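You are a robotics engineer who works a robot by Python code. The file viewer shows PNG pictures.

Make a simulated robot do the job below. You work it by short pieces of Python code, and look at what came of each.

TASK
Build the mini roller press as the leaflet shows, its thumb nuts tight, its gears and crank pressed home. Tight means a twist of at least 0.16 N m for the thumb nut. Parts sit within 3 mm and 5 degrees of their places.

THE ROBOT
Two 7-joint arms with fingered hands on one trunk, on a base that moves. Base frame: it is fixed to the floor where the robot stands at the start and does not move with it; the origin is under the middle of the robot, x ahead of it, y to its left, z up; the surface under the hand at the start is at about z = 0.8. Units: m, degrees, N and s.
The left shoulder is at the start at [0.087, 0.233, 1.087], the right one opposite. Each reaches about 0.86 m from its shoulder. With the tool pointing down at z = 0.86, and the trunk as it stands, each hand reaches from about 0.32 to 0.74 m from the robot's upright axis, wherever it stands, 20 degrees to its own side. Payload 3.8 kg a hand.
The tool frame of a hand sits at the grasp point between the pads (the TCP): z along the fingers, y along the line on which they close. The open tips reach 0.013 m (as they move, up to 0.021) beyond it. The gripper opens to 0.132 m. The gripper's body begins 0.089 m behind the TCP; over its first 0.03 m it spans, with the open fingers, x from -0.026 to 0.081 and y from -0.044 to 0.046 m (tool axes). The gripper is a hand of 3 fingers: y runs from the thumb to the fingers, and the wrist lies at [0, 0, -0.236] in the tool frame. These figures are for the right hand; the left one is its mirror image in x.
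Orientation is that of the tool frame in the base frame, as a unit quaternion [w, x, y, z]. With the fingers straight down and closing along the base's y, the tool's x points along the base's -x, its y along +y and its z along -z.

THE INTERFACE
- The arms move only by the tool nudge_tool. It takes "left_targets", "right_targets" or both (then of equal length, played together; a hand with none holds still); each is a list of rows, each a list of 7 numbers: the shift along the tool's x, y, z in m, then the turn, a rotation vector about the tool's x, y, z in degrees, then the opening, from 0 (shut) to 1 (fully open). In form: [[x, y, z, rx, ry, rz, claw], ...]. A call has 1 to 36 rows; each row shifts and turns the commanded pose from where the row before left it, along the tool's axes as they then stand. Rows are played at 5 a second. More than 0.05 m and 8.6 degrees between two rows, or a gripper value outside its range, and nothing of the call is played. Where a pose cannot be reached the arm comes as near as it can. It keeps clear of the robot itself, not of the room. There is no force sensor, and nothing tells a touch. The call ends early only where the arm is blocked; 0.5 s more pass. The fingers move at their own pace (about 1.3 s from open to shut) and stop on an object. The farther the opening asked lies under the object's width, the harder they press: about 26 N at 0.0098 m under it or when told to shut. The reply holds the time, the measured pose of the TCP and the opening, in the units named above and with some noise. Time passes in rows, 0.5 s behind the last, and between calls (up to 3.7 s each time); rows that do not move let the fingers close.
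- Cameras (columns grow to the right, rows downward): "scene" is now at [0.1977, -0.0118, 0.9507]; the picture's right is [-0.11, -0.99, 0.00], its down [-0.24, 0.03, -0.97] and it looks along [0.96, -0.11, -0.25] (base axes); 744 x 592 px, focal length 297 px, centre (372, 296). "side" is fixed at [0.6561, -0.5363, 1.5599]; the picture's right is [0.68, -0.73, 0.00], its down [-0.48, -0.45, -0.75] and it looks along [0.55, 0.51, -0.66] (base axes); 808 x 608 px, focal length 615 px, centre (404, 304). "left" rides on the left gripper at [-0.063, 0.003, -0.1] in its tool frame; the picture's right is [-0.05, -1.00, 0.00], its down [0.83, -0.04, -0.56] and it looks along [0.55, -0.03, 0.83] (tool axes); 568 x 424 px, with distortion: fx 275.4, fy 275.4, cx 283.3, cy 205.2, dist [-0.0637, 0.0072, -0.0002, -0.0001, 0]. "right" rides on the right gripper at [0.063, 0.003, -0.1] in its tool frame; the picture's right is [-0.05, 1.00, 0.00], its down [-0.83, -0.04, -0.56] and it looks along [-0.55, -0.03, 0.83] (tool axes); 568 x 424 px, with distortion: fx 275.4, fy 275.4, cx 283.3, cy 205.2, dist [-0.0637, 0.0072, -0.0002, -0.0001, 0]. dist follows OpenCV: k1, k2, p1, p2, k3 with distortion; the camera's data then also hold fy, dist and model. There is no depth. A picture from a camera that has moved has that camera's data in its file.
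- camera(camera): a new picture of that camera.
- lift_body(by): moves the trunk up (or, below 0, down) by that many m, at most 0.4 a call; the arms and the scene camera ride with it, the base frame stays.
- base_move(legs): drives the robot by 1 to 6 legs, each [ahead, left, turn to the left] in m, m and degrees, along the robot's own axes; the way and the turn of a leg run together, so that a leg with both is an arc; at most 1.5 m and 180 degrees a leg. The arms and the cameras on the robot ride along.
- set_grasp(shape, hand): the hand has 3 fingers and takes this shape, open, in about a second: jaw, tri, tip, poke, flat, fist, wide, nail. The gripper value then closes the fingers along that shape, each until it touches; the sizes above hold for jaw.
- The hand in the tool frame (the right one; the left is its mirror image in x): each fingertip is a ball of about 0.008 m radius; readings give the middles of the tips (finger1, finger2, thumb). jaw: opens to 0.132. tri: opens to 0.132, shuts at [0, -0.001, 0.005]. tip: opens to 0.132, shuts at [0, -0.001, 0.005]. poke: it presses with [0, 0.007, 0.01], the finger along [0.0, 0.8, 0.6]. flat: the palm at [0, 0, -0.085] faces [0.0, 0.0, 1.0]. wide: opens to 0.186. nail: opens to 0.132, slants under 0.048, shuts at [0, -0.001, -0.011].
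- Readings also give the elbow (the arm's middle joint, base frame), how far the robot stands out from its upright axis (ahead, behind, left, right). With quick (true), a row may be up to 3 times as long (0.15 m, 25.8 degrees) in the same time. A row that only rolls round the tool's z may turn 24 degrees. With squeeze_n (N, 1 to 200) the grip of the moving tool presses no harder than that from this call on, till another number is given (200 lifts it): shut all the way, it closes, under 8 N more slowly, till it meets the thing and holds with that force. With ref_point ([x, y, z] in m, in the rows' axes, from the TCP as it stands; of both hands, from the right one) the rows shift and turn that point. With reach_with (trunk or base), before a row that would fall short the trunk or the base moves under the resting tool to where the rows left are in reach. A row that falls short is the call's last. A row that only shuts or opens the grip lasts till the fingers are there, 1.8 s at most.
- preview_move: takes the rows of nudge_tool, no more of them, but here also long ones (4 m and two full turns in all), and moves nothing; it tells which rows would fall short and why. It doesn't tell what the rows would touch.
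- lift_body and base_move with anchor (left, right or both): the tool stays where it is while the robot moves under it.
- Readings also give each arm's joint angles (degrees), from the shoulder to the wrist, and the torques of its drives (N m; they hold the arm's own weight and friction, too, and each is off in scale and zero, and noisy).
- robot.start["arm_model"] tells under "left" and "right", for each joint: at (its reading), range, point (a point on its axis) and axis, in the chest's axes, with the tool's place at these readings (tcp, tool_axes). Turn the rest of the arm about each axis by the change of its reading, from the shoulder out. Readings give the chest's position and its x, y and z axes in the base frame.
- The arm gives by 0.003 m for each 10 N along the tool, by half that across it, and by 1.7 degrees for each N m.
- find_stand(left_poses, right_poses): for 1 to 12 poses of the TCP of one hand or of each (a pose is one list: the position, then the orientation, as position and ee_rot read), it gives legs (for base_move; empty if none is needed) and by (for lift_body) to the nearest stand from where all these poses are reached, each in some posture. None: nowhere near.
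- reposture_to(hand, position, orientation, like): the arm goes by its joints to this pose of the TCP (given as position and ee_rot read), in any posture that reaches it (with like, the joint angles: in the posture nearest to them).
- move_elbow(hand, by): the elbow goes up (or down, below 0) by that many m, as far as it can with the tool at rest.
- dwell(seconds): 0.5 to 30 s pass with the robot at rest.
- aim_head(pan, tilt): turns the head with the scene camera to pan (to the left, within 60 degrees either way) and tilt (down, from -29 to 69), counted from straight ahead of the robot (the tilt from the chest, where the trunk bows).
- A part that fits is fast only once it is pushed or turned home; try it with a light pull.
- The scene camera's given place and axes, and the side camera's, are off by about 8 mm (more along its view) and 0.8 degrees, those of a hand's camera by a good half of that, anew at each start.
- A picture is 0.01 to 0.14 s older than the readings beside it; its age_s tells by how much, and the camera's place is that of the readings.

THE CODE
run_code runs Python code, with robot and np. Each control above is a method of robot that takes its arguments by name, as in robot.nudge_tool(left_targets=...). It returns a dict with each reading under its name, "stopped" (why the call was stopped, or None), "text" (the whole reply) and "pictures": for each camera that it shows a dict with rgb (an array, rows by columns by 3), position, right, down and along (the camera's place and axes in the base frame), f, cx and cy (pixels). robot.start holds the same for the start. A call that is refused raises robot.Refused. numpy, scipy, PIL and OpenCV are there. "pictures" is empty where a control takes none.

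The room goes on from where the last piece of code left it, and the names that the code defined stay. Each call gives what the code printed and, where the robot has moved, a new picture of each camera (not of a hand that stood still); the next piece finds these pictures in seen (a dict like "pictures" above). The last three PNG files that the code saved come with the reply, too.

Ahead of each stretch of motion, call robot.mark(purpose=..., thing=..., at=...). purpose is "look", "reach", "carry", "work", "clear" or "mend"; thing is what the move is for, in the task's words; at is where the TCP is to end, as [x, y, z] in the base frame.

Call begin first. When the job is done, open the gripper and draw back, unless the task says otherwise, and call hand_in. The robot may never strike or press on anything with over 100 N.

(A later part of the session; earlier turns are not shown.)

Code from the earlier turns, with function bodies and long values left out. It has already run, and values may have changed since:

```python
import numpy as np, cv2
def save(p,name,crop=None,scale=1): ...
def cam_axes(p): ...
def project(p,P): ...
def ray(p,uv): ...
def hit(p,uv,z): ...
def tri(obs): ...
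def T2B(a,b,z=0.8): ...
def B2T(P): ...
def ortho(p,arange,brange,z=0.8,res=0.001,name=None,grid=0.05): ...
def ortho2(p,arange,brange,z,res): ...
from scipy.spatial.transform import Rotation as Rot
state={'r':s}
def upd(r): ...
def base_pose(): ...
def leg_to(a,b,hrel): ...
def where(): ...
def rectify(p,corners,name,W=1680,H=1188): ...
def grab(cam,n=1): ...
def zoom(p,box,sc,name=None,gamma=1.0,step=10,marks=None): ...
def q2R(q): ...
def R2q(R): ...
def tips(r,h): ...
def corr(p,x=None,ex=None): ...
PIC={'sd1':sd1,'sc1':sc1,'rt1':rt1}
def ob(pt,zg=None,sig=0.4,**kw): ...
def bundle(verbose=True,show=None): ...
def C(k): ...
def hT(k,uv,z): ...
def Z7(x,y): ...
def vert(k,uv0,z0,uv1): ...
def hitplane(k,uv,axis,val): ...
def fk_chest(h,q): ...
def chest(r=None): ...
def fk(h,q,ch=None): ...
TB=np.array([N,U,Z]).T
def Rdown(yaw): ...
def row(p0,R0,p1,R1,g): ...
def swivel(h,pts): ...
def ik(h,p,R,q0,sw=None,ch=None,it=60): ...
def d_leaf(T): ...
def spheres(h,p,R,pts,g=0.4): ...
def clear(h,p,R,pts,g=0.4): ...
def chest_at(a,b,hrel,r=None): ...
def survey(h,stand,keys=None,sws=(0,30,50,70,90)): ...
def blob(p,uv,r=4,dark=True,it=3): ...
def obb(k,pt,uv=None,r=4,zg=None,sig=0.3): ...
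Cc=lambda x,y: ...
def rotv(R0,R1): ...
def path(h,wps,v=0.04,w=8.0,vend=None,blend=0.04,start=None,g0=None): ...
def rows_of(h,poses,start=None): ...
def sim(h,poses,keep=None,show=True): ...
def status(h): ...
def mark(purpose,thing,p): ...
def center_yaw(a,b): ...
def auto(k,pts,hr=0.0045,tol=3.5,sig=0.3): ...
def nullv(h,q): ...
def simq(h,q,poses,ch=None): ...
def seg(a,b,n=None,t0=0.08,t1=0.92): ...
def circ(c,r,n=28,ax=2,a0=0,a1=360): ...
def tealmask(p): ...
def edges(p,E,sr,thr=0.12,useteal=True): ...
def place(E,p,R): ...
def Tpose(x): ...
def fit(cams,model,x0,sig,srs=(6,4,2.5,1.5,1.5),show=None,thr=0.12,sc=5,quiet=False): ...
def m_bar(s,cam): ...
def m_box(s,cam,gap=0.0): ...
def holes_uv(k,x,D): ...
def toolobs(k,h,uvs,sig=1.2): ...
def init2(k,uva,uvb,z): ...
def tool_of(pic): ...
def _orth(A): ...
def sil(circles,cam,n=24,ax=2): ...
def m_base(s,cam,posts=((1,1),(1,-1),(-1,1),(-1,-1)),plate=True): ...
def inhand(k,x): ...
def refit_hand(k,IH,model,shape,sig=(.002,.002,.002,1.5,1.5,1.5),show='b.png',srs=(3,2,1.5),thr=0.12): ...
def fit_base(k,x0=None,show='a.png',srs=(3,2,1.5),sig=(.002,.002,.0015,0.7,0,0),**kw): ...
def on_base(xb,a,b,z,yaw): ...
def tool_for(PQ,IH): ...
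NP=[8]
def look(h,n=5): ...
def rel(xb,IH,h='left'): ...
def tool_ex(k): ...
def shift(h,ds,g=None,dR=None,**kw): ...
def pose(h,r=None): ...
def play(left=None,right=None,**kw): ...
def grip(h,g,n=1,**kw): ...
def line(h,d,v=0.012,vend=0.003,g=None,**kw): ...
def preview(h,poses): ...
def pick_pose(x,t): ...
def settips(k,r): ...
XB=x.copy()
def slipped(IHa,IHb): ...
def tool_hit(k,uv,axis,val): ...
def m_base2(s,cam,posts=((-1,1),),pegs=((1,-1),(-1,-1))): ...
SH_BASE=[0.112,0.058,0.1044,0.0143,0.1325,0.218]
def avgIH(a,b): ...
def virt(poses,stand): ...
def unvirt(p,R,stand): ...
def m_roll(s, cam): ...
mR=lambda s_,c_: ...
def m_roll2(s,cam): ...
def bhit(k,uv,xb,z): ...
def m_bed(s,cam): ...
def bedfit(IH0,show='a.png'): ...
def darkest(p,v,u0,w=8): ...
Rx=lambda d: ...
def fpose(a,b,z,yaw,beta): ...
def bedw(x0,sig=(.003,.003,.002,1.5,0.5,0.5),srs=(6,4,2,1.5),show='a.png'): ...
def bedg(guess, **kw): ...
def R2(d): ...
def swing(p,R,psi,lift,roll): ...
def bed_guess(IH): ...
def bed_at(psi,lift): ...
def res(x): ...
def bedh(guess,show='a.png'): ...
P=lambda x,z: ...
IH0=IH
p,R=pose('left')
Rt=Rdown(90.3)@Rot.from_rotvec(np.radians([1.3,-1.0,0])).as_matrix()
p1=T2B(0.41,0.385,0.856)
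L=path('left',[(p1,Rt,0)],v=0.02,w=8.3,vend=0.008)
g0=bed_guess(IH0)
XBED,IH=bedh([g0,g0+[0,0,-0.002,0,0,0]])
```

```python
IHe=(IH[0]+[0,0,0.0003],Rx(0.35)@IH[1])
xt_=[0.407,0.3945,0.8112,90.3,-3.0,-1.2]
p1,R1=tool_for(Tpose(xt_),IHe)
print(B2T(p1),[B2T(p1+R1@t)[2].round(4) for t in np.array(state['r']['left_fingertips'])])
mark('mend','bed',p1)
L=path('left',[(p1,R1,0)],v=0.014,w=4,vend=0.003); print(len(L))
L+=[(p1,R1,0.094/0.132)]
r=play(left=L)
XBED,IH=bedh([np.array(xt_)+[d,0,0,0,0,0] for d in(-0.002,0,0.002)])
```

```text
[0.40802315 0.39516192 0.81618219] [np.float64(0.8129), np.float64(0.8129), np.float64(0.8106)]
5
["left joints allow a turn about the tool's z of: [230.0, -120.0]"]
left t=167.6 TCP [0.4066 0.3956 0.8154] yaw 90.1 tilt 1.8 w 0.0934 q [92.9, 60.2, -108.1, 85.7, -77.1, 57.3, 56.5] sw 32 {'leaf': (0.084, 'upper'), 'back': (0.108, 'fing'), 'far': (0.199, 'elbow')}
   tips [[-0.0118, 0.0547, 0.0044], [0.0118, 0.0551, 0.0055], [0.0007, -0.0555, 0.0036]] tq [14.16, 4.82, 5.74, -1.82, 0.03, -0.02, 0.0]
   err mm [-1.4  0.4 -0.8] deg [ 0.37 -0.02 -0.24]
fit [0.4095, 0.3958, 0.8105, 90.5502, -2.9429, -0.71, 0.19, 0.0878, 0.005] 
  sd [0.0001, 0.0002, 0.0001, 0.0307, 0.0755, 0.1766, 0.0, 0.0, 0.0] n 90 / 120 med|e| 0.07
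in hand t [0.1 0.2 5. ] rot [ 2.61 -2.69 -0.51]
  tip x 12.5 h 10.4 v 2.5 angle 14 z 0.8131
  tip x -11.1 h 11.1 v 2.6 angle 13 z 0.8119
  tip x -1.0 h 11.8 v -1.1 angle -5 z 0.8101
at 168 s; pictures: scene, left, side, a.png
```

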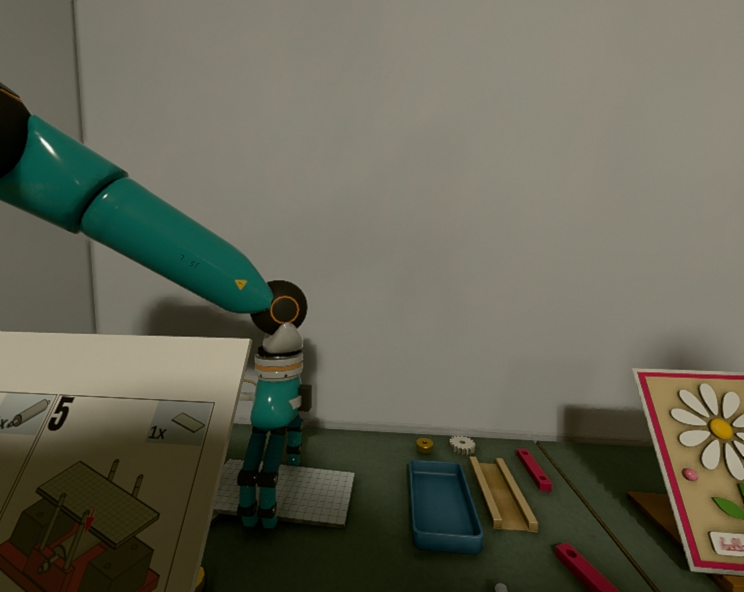

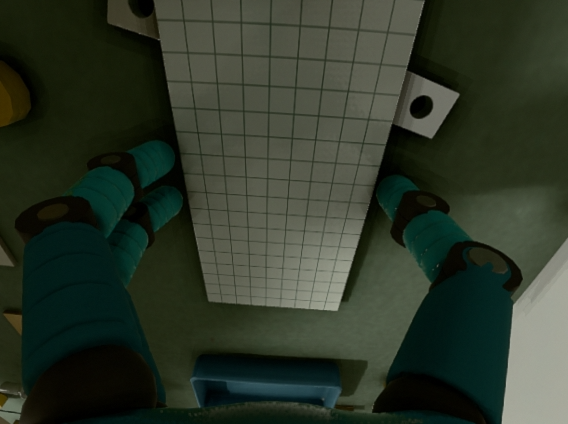

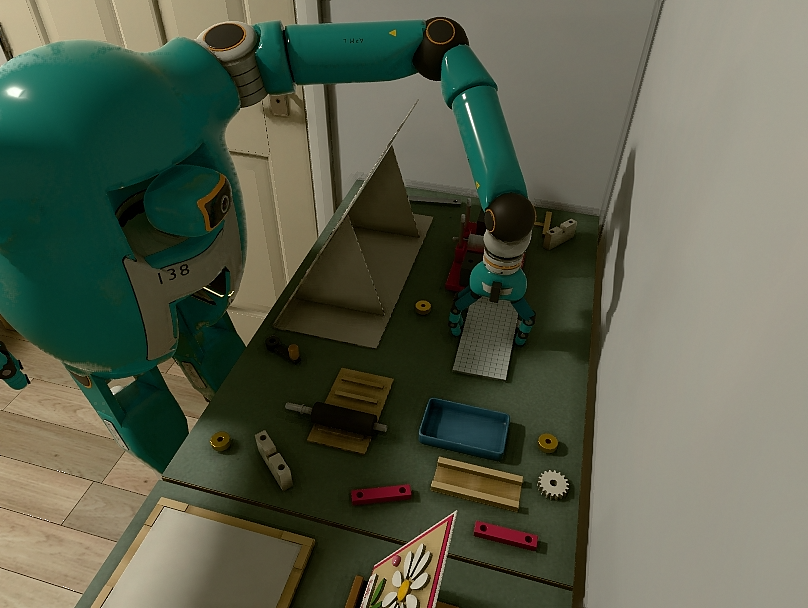

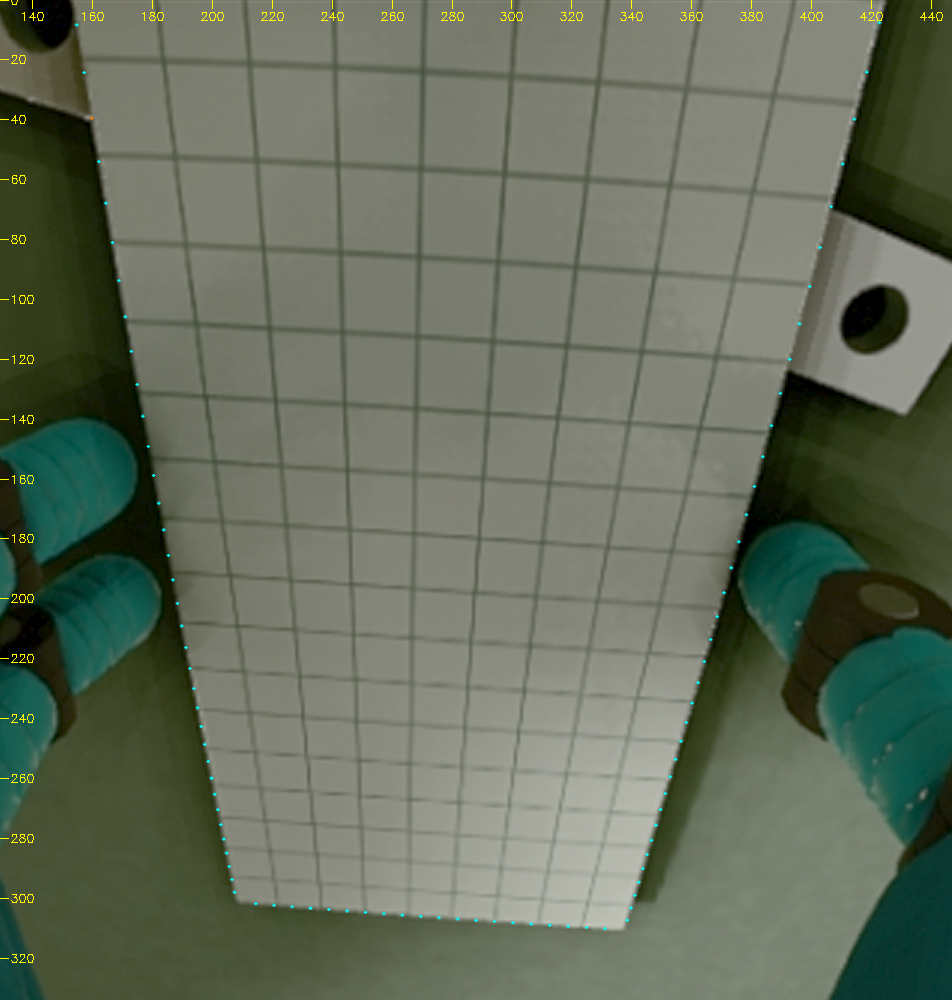

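```python
p,R=pose('left'); R1=R@Rot.from_rotvec(np.radians([2.0,-1.4,-0.4])).as_matrix(); p1=p+R@np.array([0.0001,0.0005,0.0017])
Rh=R@Rot.from_rotvec(np.radians([1.2,-0.8,-0.2])).as_matrix()
L=[((p+p1)/2,Rh,0.094/0.132),(p1,R1,0.094/0.132),(p1,R1,0.090/0.132)]+[(p1,R1,0)]*3
r=play(left=L,squeeze_n=9)
XBED,IH=bedh([XBED[:6]+[d,0,0,0,0,0] for d in(-0.002,0,0.002)])
```

```text
["left joints allow a turn about the tool's z of: [230.0, -120.0]"]
left t=169.3 TCP [0.4064 0.3954 0.8144] yaw 90.0 tilt 1.5 w 0.0844 q [93.6, 60.1, -109.1, 87.3, -79.7, 56.6, 59.5] sw 33 {'leaf': (0.086, 'upper'), 'back': (0.112, 'fing'), 'far': (0.2, 'elbow')}
   tips [[-0.0121, 0.0506, 0.0046], [0.0117, 0.0503, 0.0042], [0.0, -0.05, 0.004]] tq [13.02, 3.97, 5.48, -2.43, -0.14, -0.03, -0.03]
   err mm [-3.  -0.5  0.5] deg [-0.56  0.24  0.47]
fit [0.4068, 0.3961, 0.8111, 90.3127, -2.9477, -0.7539, 0.19, 0.0878, 0.005] 
  sd [0.0001, 0.0003, 0.0001, 0.03, 0.0729, 0.1704, 0.0, 0.0, 0.0] n 78 / 120 med|e| 0.09
in hand t [0.4 0.3 3.3] rot [ 1.17 -1.63 -0.23]
  tip x 12.6 h 6.4 v -0.6 angle -5 z 0.8105
  tip x -11.1 h 6.2 v 0.5 angle 4 z 0.8104
  tip x 0.1 h 6.4 v -1.7 angle -15 z 0.8101
at 169 s; pictures: scene, left, side, a.png
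```

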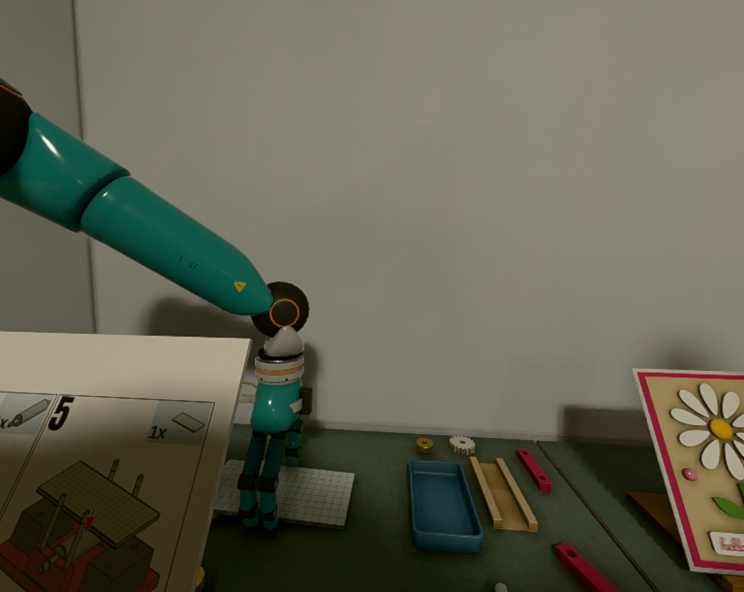

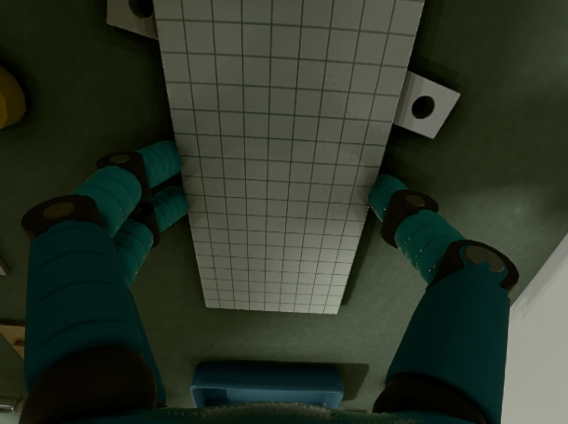

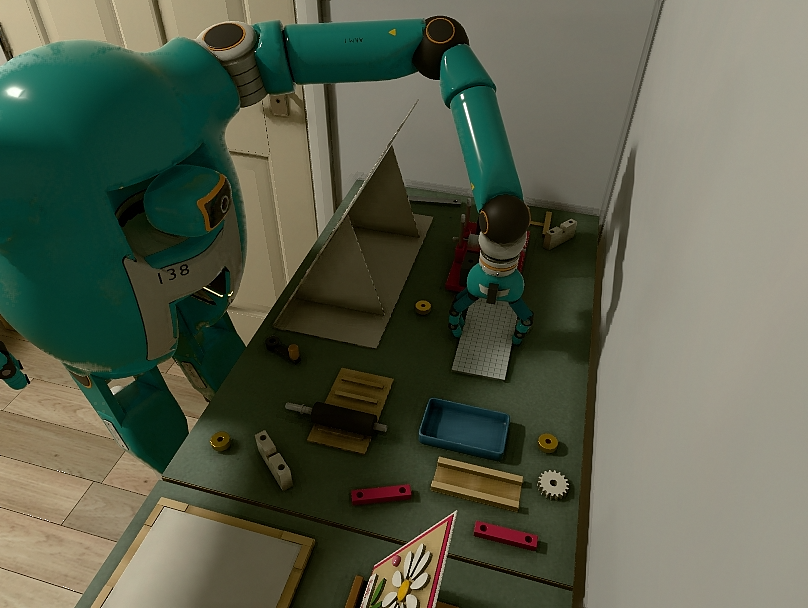

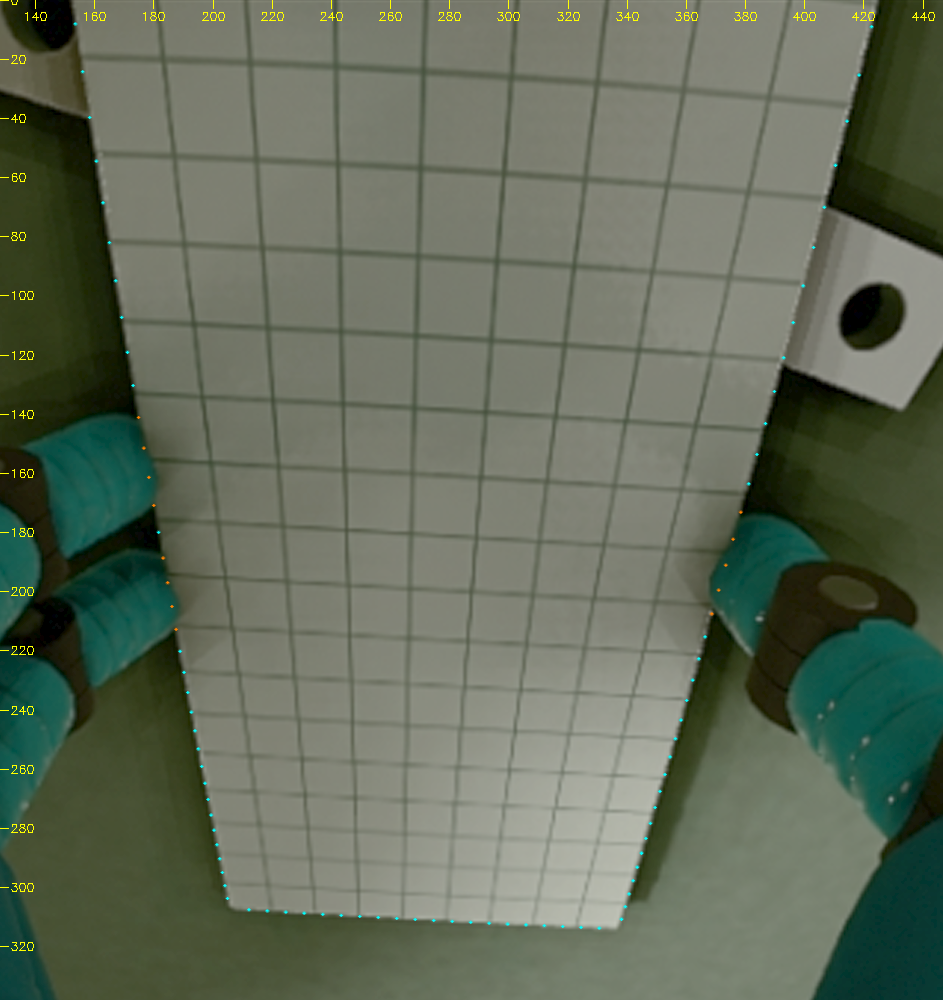

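```python
IH0=IH; p,R=pose('left')
Rt=Rdown(90-0.17)@Rot.from_rotvec(np.radians([-1.1,0.4,0.1])).as_matrix()
p2=T2B(0.3745,0.6097,0.9405)
L=path('left',[(T2B(0.40,0.395,0.89),R,0),(T2B(0.378,0.46,0.948),Rt,0),(p2+[0,0,0.004],Rt,0),(p2,Rt,0)],v=0.035,w=8,vend=0.004,blend=0.04); print(len(L)); sim('left',[(a,b,0.65) for a,b,_ in L])
print([B2T(l[0]).round(3).tolist() for l in L])
mark('carry','bed',p2)
r=play(left=L)
g0=bed_guess(IH0)
XBED,IH=bedh([g0,g0+[0,0,-0.0015,0,0,0]],show='b.png'); slipped(IH0,IH)
k='lt%d'%NP[0]
xb=fit_base(k,posts=((1,1),(-1,1)),plate=False,srs=(5,3,2,1.5),sig=(.002,.002,.001,0.5,0,0)); rel(xb,IH); rel(xb,(np.zeros(3),np.diag([-1.,1,-1])))
```

```text
12
sim left 12 rows; q [ 102.   98. -110.   99.  -74.   69.   33.] sw 26 maxdq 5 {'leaf': (0.094, 'upper', 0), 'back': (0.112, 'fing', 0), 'far': (0.047, 'elbow', 10)}
[[0.406, 0.396, 0.831], [0.403, 0.396, 0.859], [0.398, 0.402, 0.889], [0.391, 0.42, 0.913], [0.384, 0.445, 0.933], [0.379, 0.473, 0.944], [0.377, 0.504, 0.947], [0.376, 0.537, 0.946], [0.375, 0.568, 0.945], [0.375, 0.591, 0.945], [0.375, 0.606, 0.945], [0.374, 0.61, 0.94]]
["left joints allow a turn about the tool's z of: [200.0, -140.0]"]
left t=172.0 TCP [0.3726 0.6082 0.9406] yaw 90.0 tilt 0.7 w 0.0841 q [101.8, 97.6, -109.6, 100.0, -75.0, 68.7, 34.2] sw 26 {'leaf': (0.125, 'fore'), 'back': (0.145, 'fing'), 'far': (0.045, 'elbow')}
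   tips [[-0.0121, 0.0506, 0.0046], [0.0117, 0.0503, 0.0042], [0.0, -0.05, 0.004]] tq [9.03, 1.26, 6.82, -2.29, -0.01, -0.06, 0.05]
   err mm [-1.9 -1.5  0.1] deg [ 0.41 -0.45 -0.26]
fit [0.3734, 0.6069, 0.9368, 90.178, -1.3877, -0.1211, 0.19, 0.0878, 0.005] 
  sd [0.0001, 0.0003, 0.0001, 0.03, 0.0735, 0.1733, 0.0, 0.0, 0.0] n 79 / 120 med|e| 0.09
in hand t [0.7 0.2 3.8] rot [ 0.82 -1.49 -0.19]
  tip x 12.9 h 6.4 v -0.4 angle -3 z 0.9367
  tip x -10.9 h 6.2 v 0.6 angle 6 z 0.9371
  tip x 0.5 h 6.3 v -0.9 angle -8 z 0.9361
slip mm 0.6 deg 0.4
fit [0.3756, 0.6093, 0.8162, -0.1998, 0.0, 0.0, 0.112, 0.058, 0.1044, 0.0143, 0.1325, 0.218] 
  sd [0.0001, 0.0001, 0.0001, 0.0684, 0.0, 0.0, 0.0, 0.0, 0.0, 0.0, 0.0, 0.0] n 29 / 48 med|e| 0.18
part on base mm [ -2.11  -2.36 120.6 ] yaw,pitch,roll [90.38 -1.39 -0.12]
part on base mm [ -1.83  -1.69 124.45] yaw,pitch,roll [90.2  0.1  0.7]
at 172 s; pictures: scene, left, side, b.png, a.png
```

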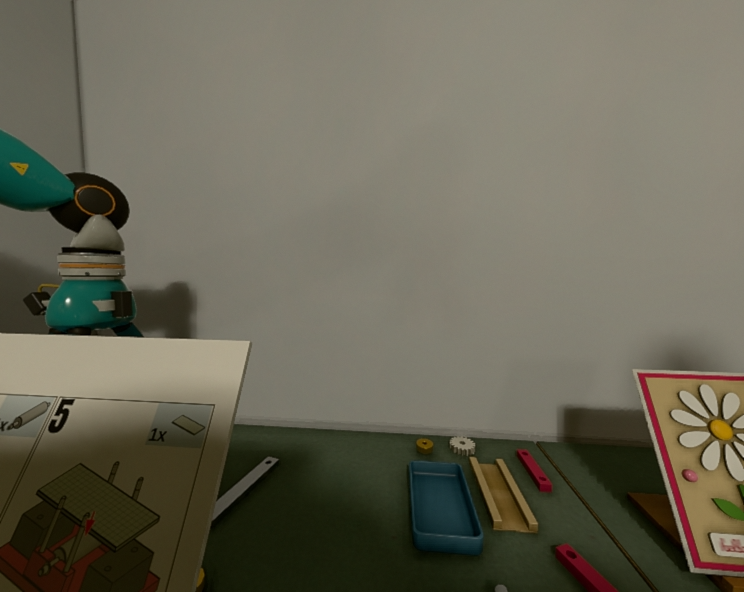

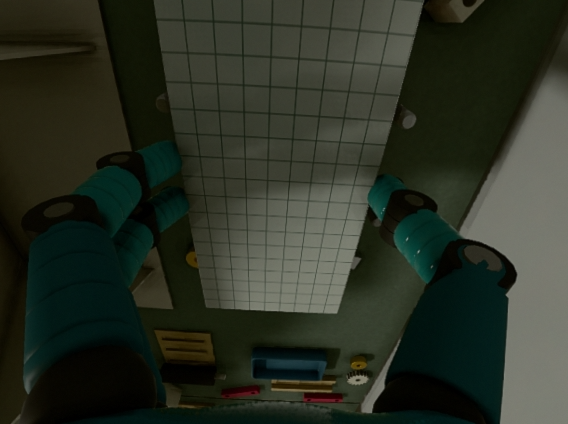

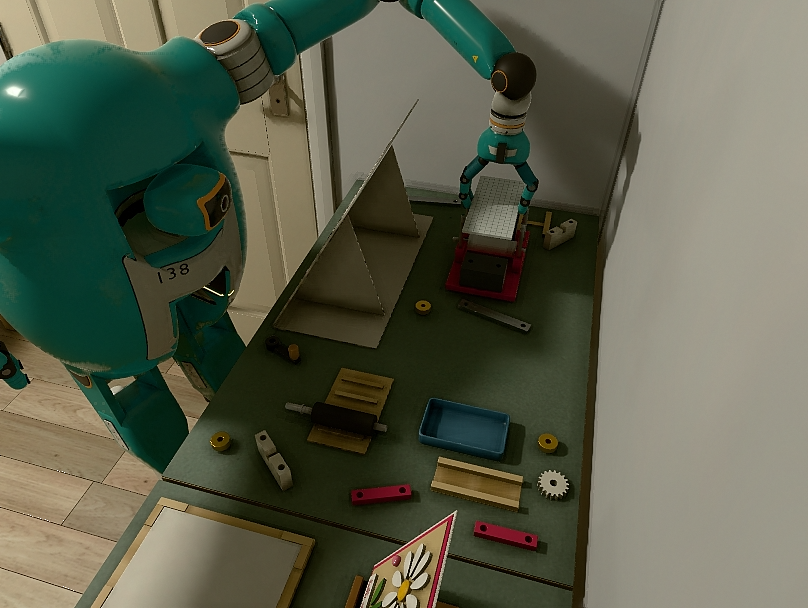

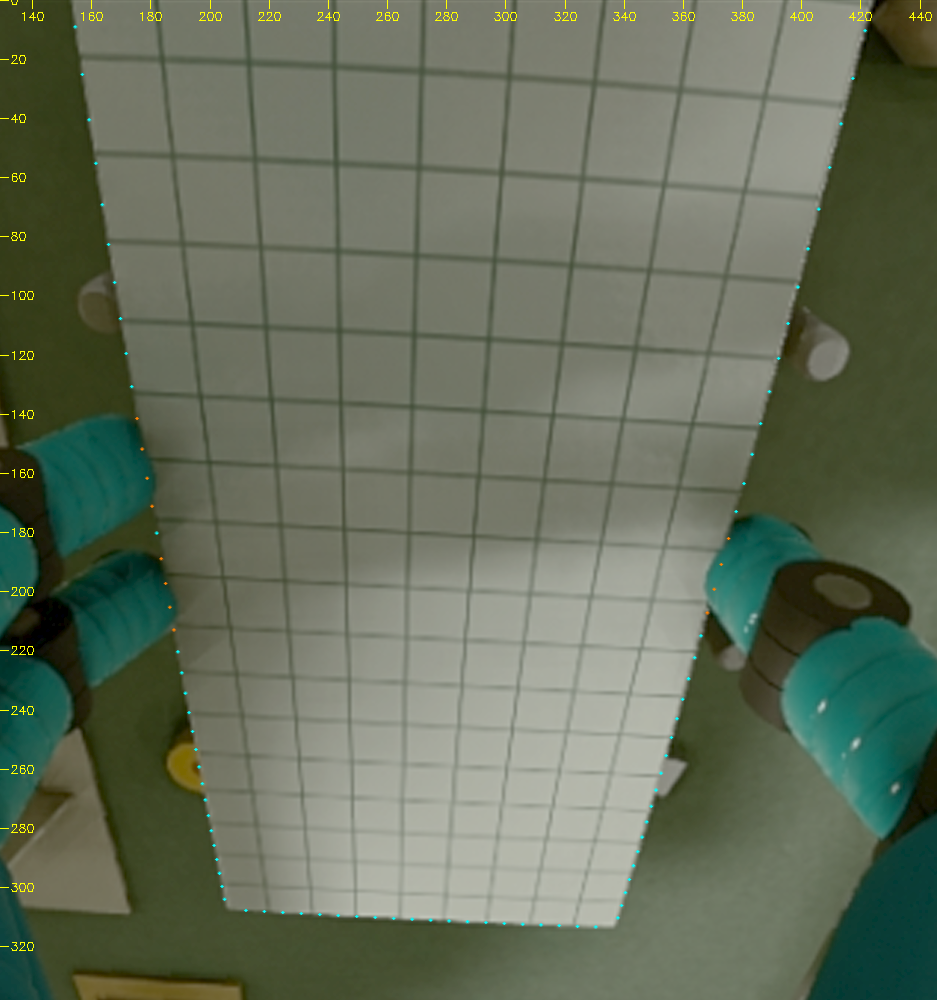

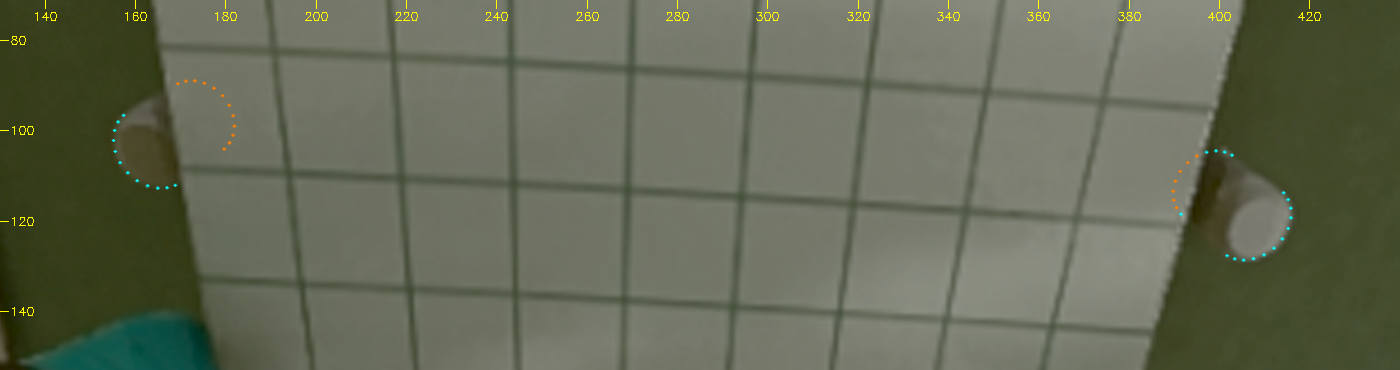

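```python
XBn=xb.copy(); p,R=pose('left')
dR=Rot.from_euler('z',-0.3,degrees=True).as_matrix()
D=[(0.0012,0.001,-0.001),(0.0021,0.0018,-0.004),(0.0021,0.0018,-0.012),(0.0021,0.0018,-0.022),(0.0021,0.0018,-0.031),(0.0021,0.0018,-0.036)]
mark('carry','bed',p+TB@np.array([0.0021,0.0018,-0.0705]))
r=play(left=[(p+TB@np.array(d),dR@R,0) for d in D])
IH0=IH; g0=bed_guess(IH0)
XBED,IH=bedh([g0,g0+[0,0,-0.0015,0,0,0]],show='b.png'); slipped(IH0,IH)
k='lt%d'%NP[0]
xb=fit_base(k,XBn,posts=((1,1),(-1,1)),plate=False,srs=(5,3,2,1.5),sig=(.002,.002,.001,0.5,0,0)); rel(xb,IH); rel(xb,(np.zeros(3),np.diag([-1.,1,-1])))
```

```text
["left joints allow a turn about the tool's z of: [200.0, -140.0]"]
left t=173.6 TCP [0.3752 0.6097 0.904 ] yaw 89.5 tilt 0.7 w 0.0841 q [97.3, 95.1, -110.6, 98.6, -75.8, 63.2, 33.6] sw 30 {'leaf': (0.107, 'fore'), 'back': (0.143, 'fing'), 'far': (0.05, 'elbow')}
   tips [[-0.0121, 0.0506, 0.0046], [0.0117, 0.0503, 0.0042], [0.0, -0.05, 0.004]] tq [8.91, 3.14, 6.56, -2.23, -0.01, -0.04, -0.03]
   err mm [-0.6  0.3 -0.7] deg [-0.02 -0.04  0.19]
fit [0.3756, 0.6076, 0.9006, 89.686, -1.3638, -0.0238, 0.19, 0.0878, 0.005] 
  sd [0.0001, 0.0003, 0.0001, 0.0304, 0.0744, 0.1743, 0.0, 0.0, 0.0] n 79 / 120 med|e| 0.11
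in hand t [0.6 0.2 3.8] rot [ 0.84 -1.49 -0.18]
  tip x 12.8 h 6.4 v -0.4 angle -3 z 0.9005
  tip x -11.0 h 6.2 v 0.6 angle 6 z 0.9009
  tip x 0.4 h 6.3 v -0.9 angle -8 z 0.8997
slip mm 0.1 deg 0.0
fit [0.3752, 0.6082, 0.8161, -0.1713, 0.0, 0.0, 0.112, 0.058, 0.1044, 0.0143, 0.1325, 0.218] 
  sd [0.0, 0.0, 0.0001, 0.0452, 0.0, 0.0, 0.0, 0.0, 0.0, 0.0, 0.0, 0.0] n 46 / 48 med|e| 0.24
part on base mm [ 0.45 -0.65 84.49] yaw,pitch,roll [ 8.986e+01 -1.360e+00 -2.000e-02]
part on base mm [ 7.400e-01 -7.000e-02  8.832e+01] yaw,pitch,roll [89.68  0.13  0.81]
at 174 s; pictures: scene, left, side, b.png, a.png
```

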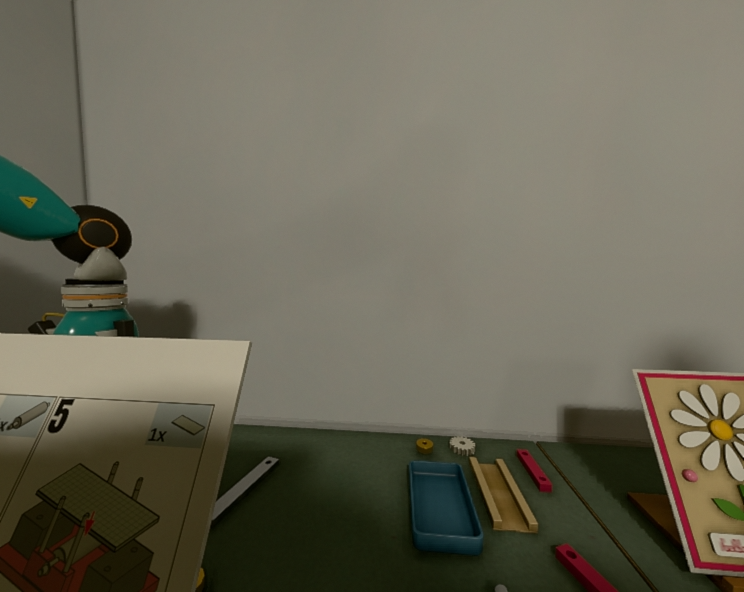

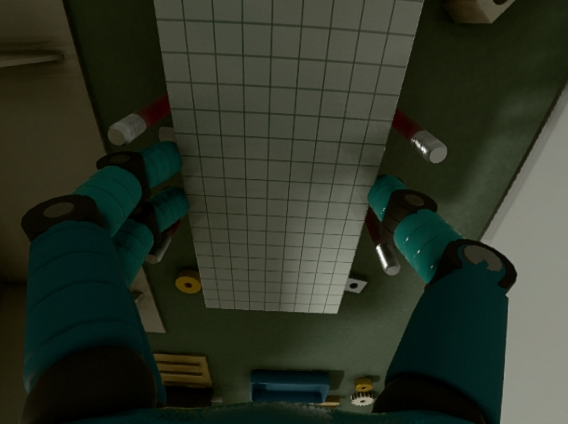

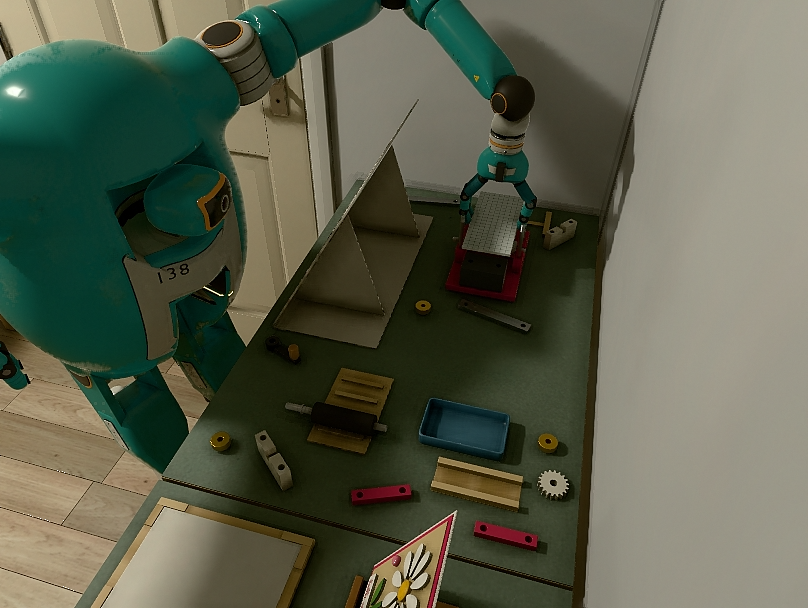

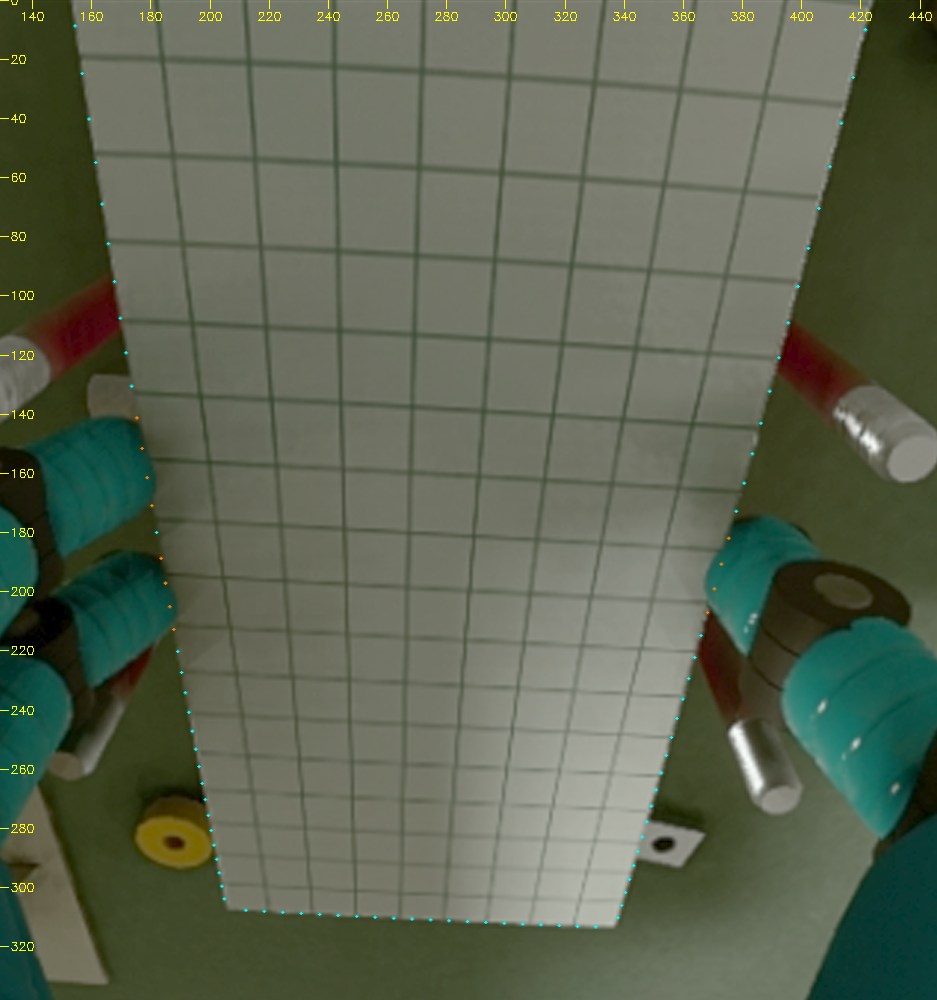

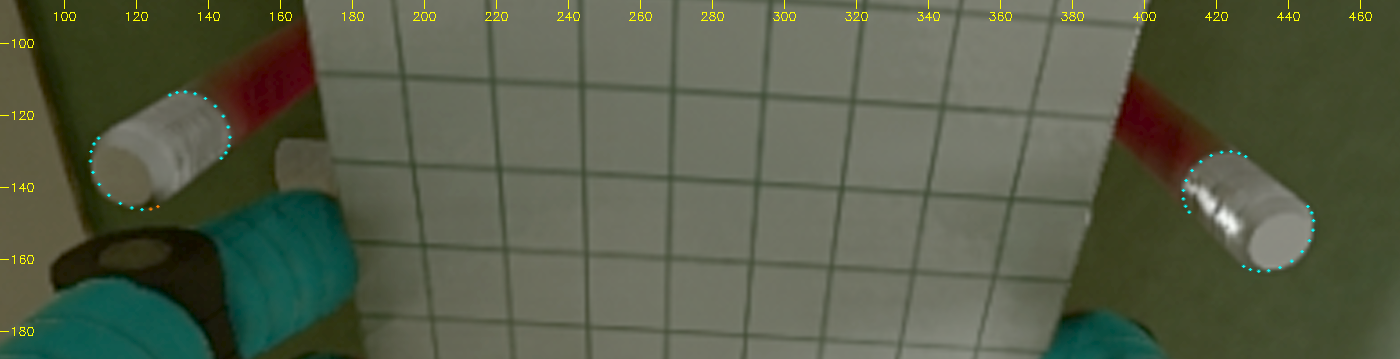

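```python
XBn=xb.copy()
r=line('left',(-0.0004,0.0003,-0.0347),v=0.010,vend=0.002,g=0)
IH0=IH; g0=bed_guess(IH0)
XBED,IH=bedh([g0,g0+[0,0,-0.0015,0,0,0]],show='b.png'); slipped(IH0,IH)
k='lt%d'%NP[0]
xb=fit_base(k,XBn,posts=((1,1),(1,-1)),plate=False,srs=(5,3,2,1.5),sig=(.002,.002,.001,0.3,0,0)); rel(xb,IH); rel(XBn,IH)
```

```text
["left joints allow a turn about the tool's z of: [200.0, -140.0]"]
left t=175.1 TCP [0.3738 0.6103 0.8694] yaw 89.5 tilt 0.7 w 0.0841 q [95.8, 92.5, -114.5, 97.6, -76.0, 57.4, 33.8] sw 34 {'leaf': (0.092, 'fore'), 'back': (0.144, 'fing'), 'far': (0.057, 'elbow')}
   tips [[-0.0121, 0.0506, 0.0046], [0.0117, 0.0503, 0.0042], [0.0, -0.05, 0.004]] tq [9.14, 3.06, 6.06, -2.05, -0.03, -0.01, 0.04]
   err mm [-1.7  1.9 -0.3] deg [ 0.09 -0.06  0.  ]
fit [0.3761, 0.6106, 0.8658, 89.6873, -1.5397, -0.2066, 0.19, 0.0878, 0.005] 
  sd [0.0001, 0.0003, 0.0001, 0.0309, 0.0754, 0.1884, 0.0, 0.0, 0.0] n 79 / 120 med|e| 0.11
in hand t [0.3 0.2 3.7] rot [ 0.81 -1.5  -0.21]
  tip x 12.5 h 6.5 v -0.5 angle -5 z 0.8655
  tip x -11.3 h 6.3 v 0.5 angle 4 z 0.8659
  tip x 0.1 h 6.3 v -1.0 angle -9 z 0.8650
slip mm 0.4 deg 0.0
fit [0.3798, 0.6023, 0.8124, 2.0197, 0.0, 0.0, 0.112, 0.058, 0.1044, 0.0143, 0.1325, 0.218] 
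  sd [0.0002, 0.0002, 0.0003, 0.1426, 0.0, 0.0, 0.0, 0.0, 0.0, 0.0, 0.0, 0.0] n 20 / 48 med|e| 0.21
part on base mm [-3.35  8.41 53.45] yaw,pitch,roll [87.67 -1.54 -0.21]
part on base mm [ 0.98  2.39 49.75] yaw,pitch,roll [89.86 -1.54 -0.21]
at 175 s; pictures: scene, left, side, b.png, a.png
```

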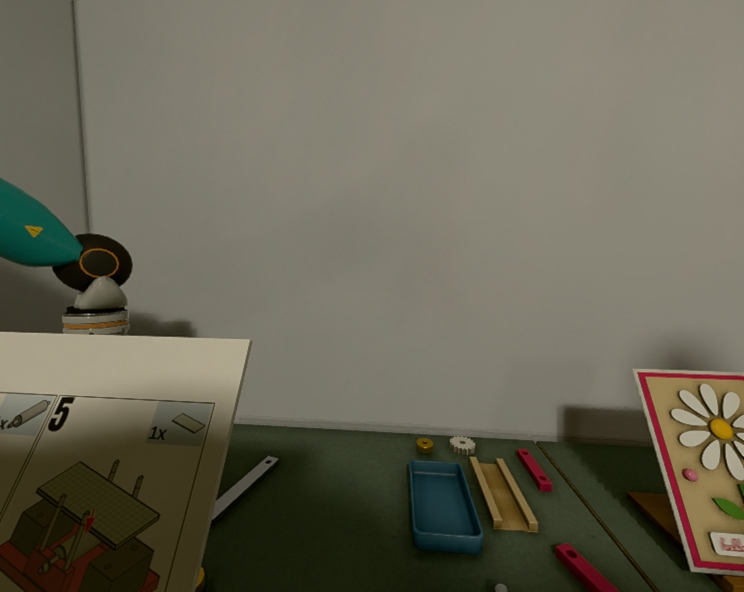

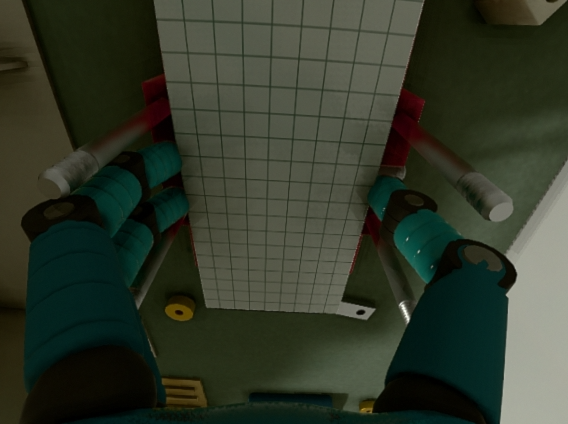

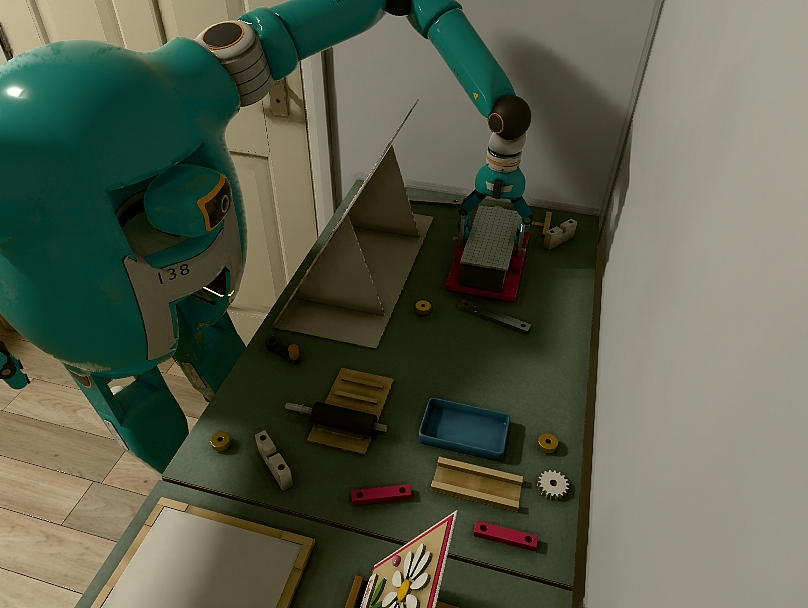

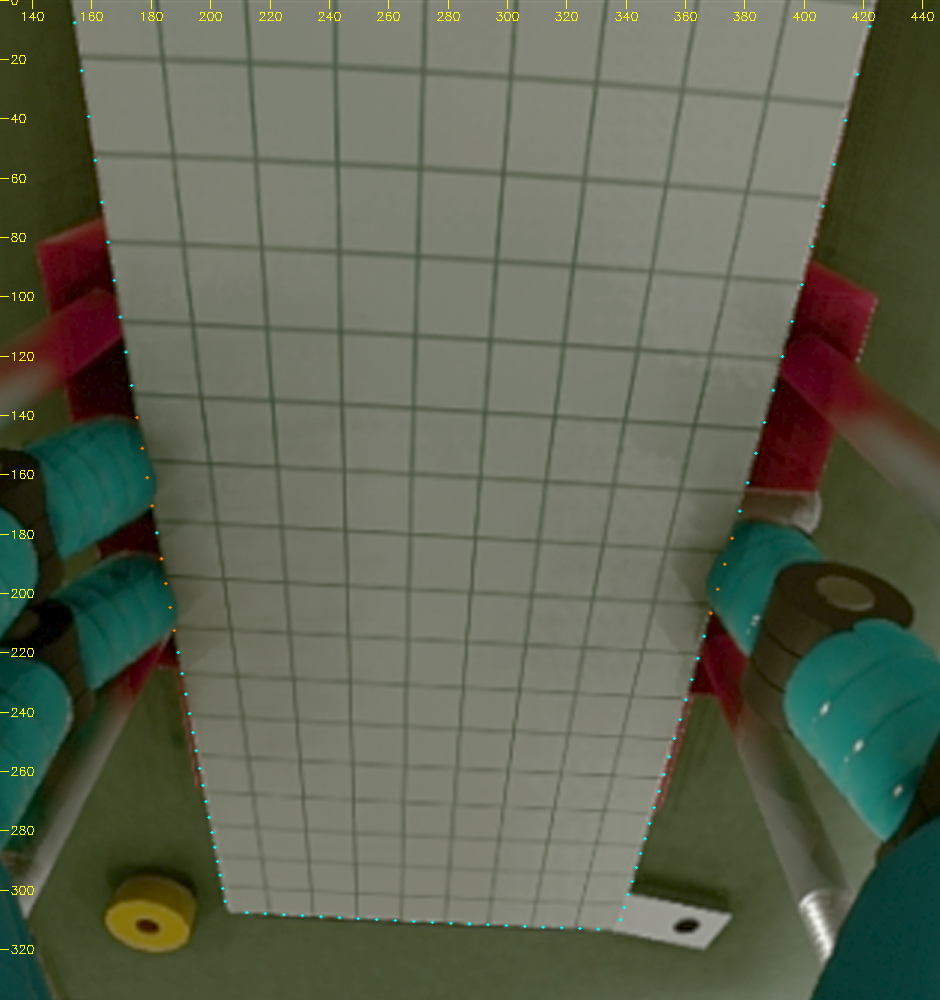

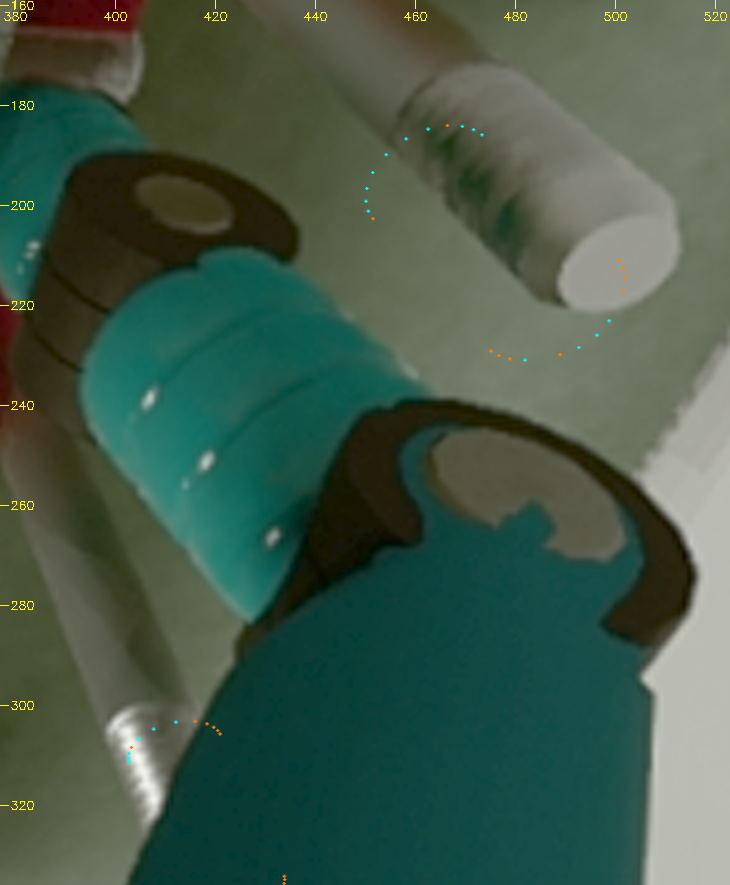

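```python
def score(c,model,x,thr=0.2):
    P,Q=Tpose(x); E=place(model(x[6:],Q.T@(c['position']-P)),P,Q); m=edges(c,E,1.5,thr=thr); return (np.abs(((project(c,E[:,:3])-m[0])*m[1]).sum(1))[m[2]]<0.5).sum()
def mfit(k,model,x0,sig,d=0.0018,srs=(4,2.5,1.5),show='a.png',dz=(0,),thr=0.12,dyaw=(0,)):
    c=corr(PIC[k]); best=None; x0=np.array(x0,float)
    for da in(-d,0,d):
        for db in(-d,0,d):
          for z_ in dz:
            for y_ in dyaw:
                g_=x0.copy(); g_[0]+=da; g_[1]+=db; g_[2]+=z_; g_[3]+=y_
                try: x=fit([c],model,g_,sig,srs=srs,quiet=True,thr=thr)
                except Exception: continue
                s_=score(c,model,x)
                if best is None or s_>best[0]: best=(s_,x)
    return fit([c],model,best[1],sig,srs=(1.5,),show=show,thr=thr)
def mbase(k,x0=None,sig=(.002,.002,.001,0.4,0,0),d=0.0018,show='a.png',**kw):
    x0=XB if x0 is None else x0
    return mfit(k,lambda s_,c_:m_base(s_,c_,**kw),list(x0[:6])+SH_BASE,list(sig)+[0]*6,d=d,show=show)
xb=mbase(k,np.r_[0.3755,0.6098,0.8162,-0.17,0,0],posts=((1,1),(-1,1)),plate=False); rel(xb,IH)
```

```text
fit [0.3762, 0.6105, 0.8159, -0.3111, 0.0, 0.0, 0.112, 0.058, 0.1044, 0.0143, 0.1325, 0.218] 
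  sd [0.0001, 0.0001, 0.0001, 0.0602, 0.0, 0.0, 0.0, 0.0, 0.0, 0.0, 0.0, 0.0] n 41 / 48 med|e| 0.64
part on base mm [-0.08  0.15 49.96] yaw,pitch,roll [90.   -1.54 -0.21]
at 175 s; pictures: a.png
```

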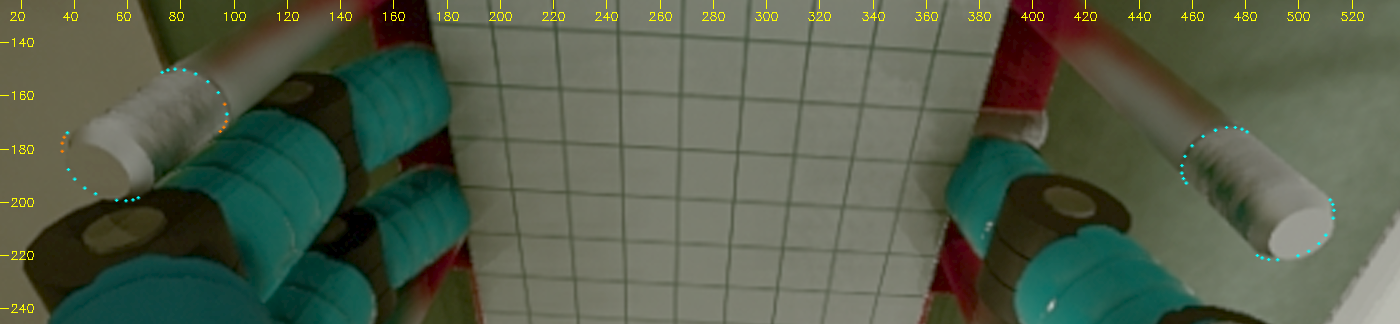

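```python
XBn=xb.copy(); p,R=pose('left'); p1=p-[0,0,0.001]
mark('clear','bed',p+[0,0,0.08])
r=play(left=[(p1,R,0),(p1,R,0.095/0.132),(p1,R,0.095/0.132)])
IH0=IH; g0=bed_guess(IH0); g0[2]-=0.0028; g0[4:6]=0
XBED,IH=bedh([g0,g0+[0,0,-0.0015,0,0,0]],show='b.png')
k='lt%d'%NP[0]
xb=mbase(k,XBn,posts=((1,1),(-1,1)),plate=False); rel(xb,IH)
```

```text
["left joints allow a turn about the tool's z of: [200.0, -140.0]"]
left t=176.6 TCP [0.3749 0.6098 0.8681] yaw 89.6 tilt 0.6 w 0.0945 q [95.7, 92.4, -114.5, 97.5, -76.0, 57.3, 33.8] sw 34 {'leaf': (0.092, 'fore'), 'back': (0.14, 'fing'), 'far': (0.057, 'elbow')}
   tips [[-0.012, 0.0554, 0.0053], [0.0121, 0.0557, 0.0052], [0.0001, -0.056, 0.0043]] tq [9.1, 2.63, 5.82, -2.09, 0.01, -0.03, 0.01]
   err mm [-1.5 -1.1 -0.4] deg [ 0.02  0.02 -0.14]
fit [0.3757, 0.6092, 0.8631, 89.7406, 0.1391, -0.0254, 0.19, 0.0878, 0.005] 
  sd [0.0001, 0.0003, 0.0001, 0.0316, 0.0803, 0.1872, 0.0, 0.0, 0.0] n 91 / 120 med|e| 0.12
in hand t [-0.1 -0.2  6. ] rot [ 0.77  0.11 -0.23]
  tip x 12.1 h 11.6 v 1.5 angle 7 z 0.8646
  tip x -12.0 h 12.0 v 1.6 angle 8 z 0.8647
  tip x -0.4 h 12.0 v 1.0 angle 5 z 0.8642
fit [0.3757, 0.6087, 0.8162, -0.218, 0.0, 0.0, 0.112, 0.058, 0.1044, 0.0143, 0.1325, 0.218] 
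  sd [0.0001, 0.0, 0.0001, 0.0515, 0.0, 0.0, 0.0, 0.0, 0.0, 0.0, 0.0, 0.0] n 42 / 48 med|e| 0.74
part on base mm [2.000e-02 5.200e-01 4.694e+01] yaw,pitch,roll [ 8.996e+01  1.400e-01 -3.000e-02]
at 177 s; pictures: scene, left, side, b.png, a.png
```

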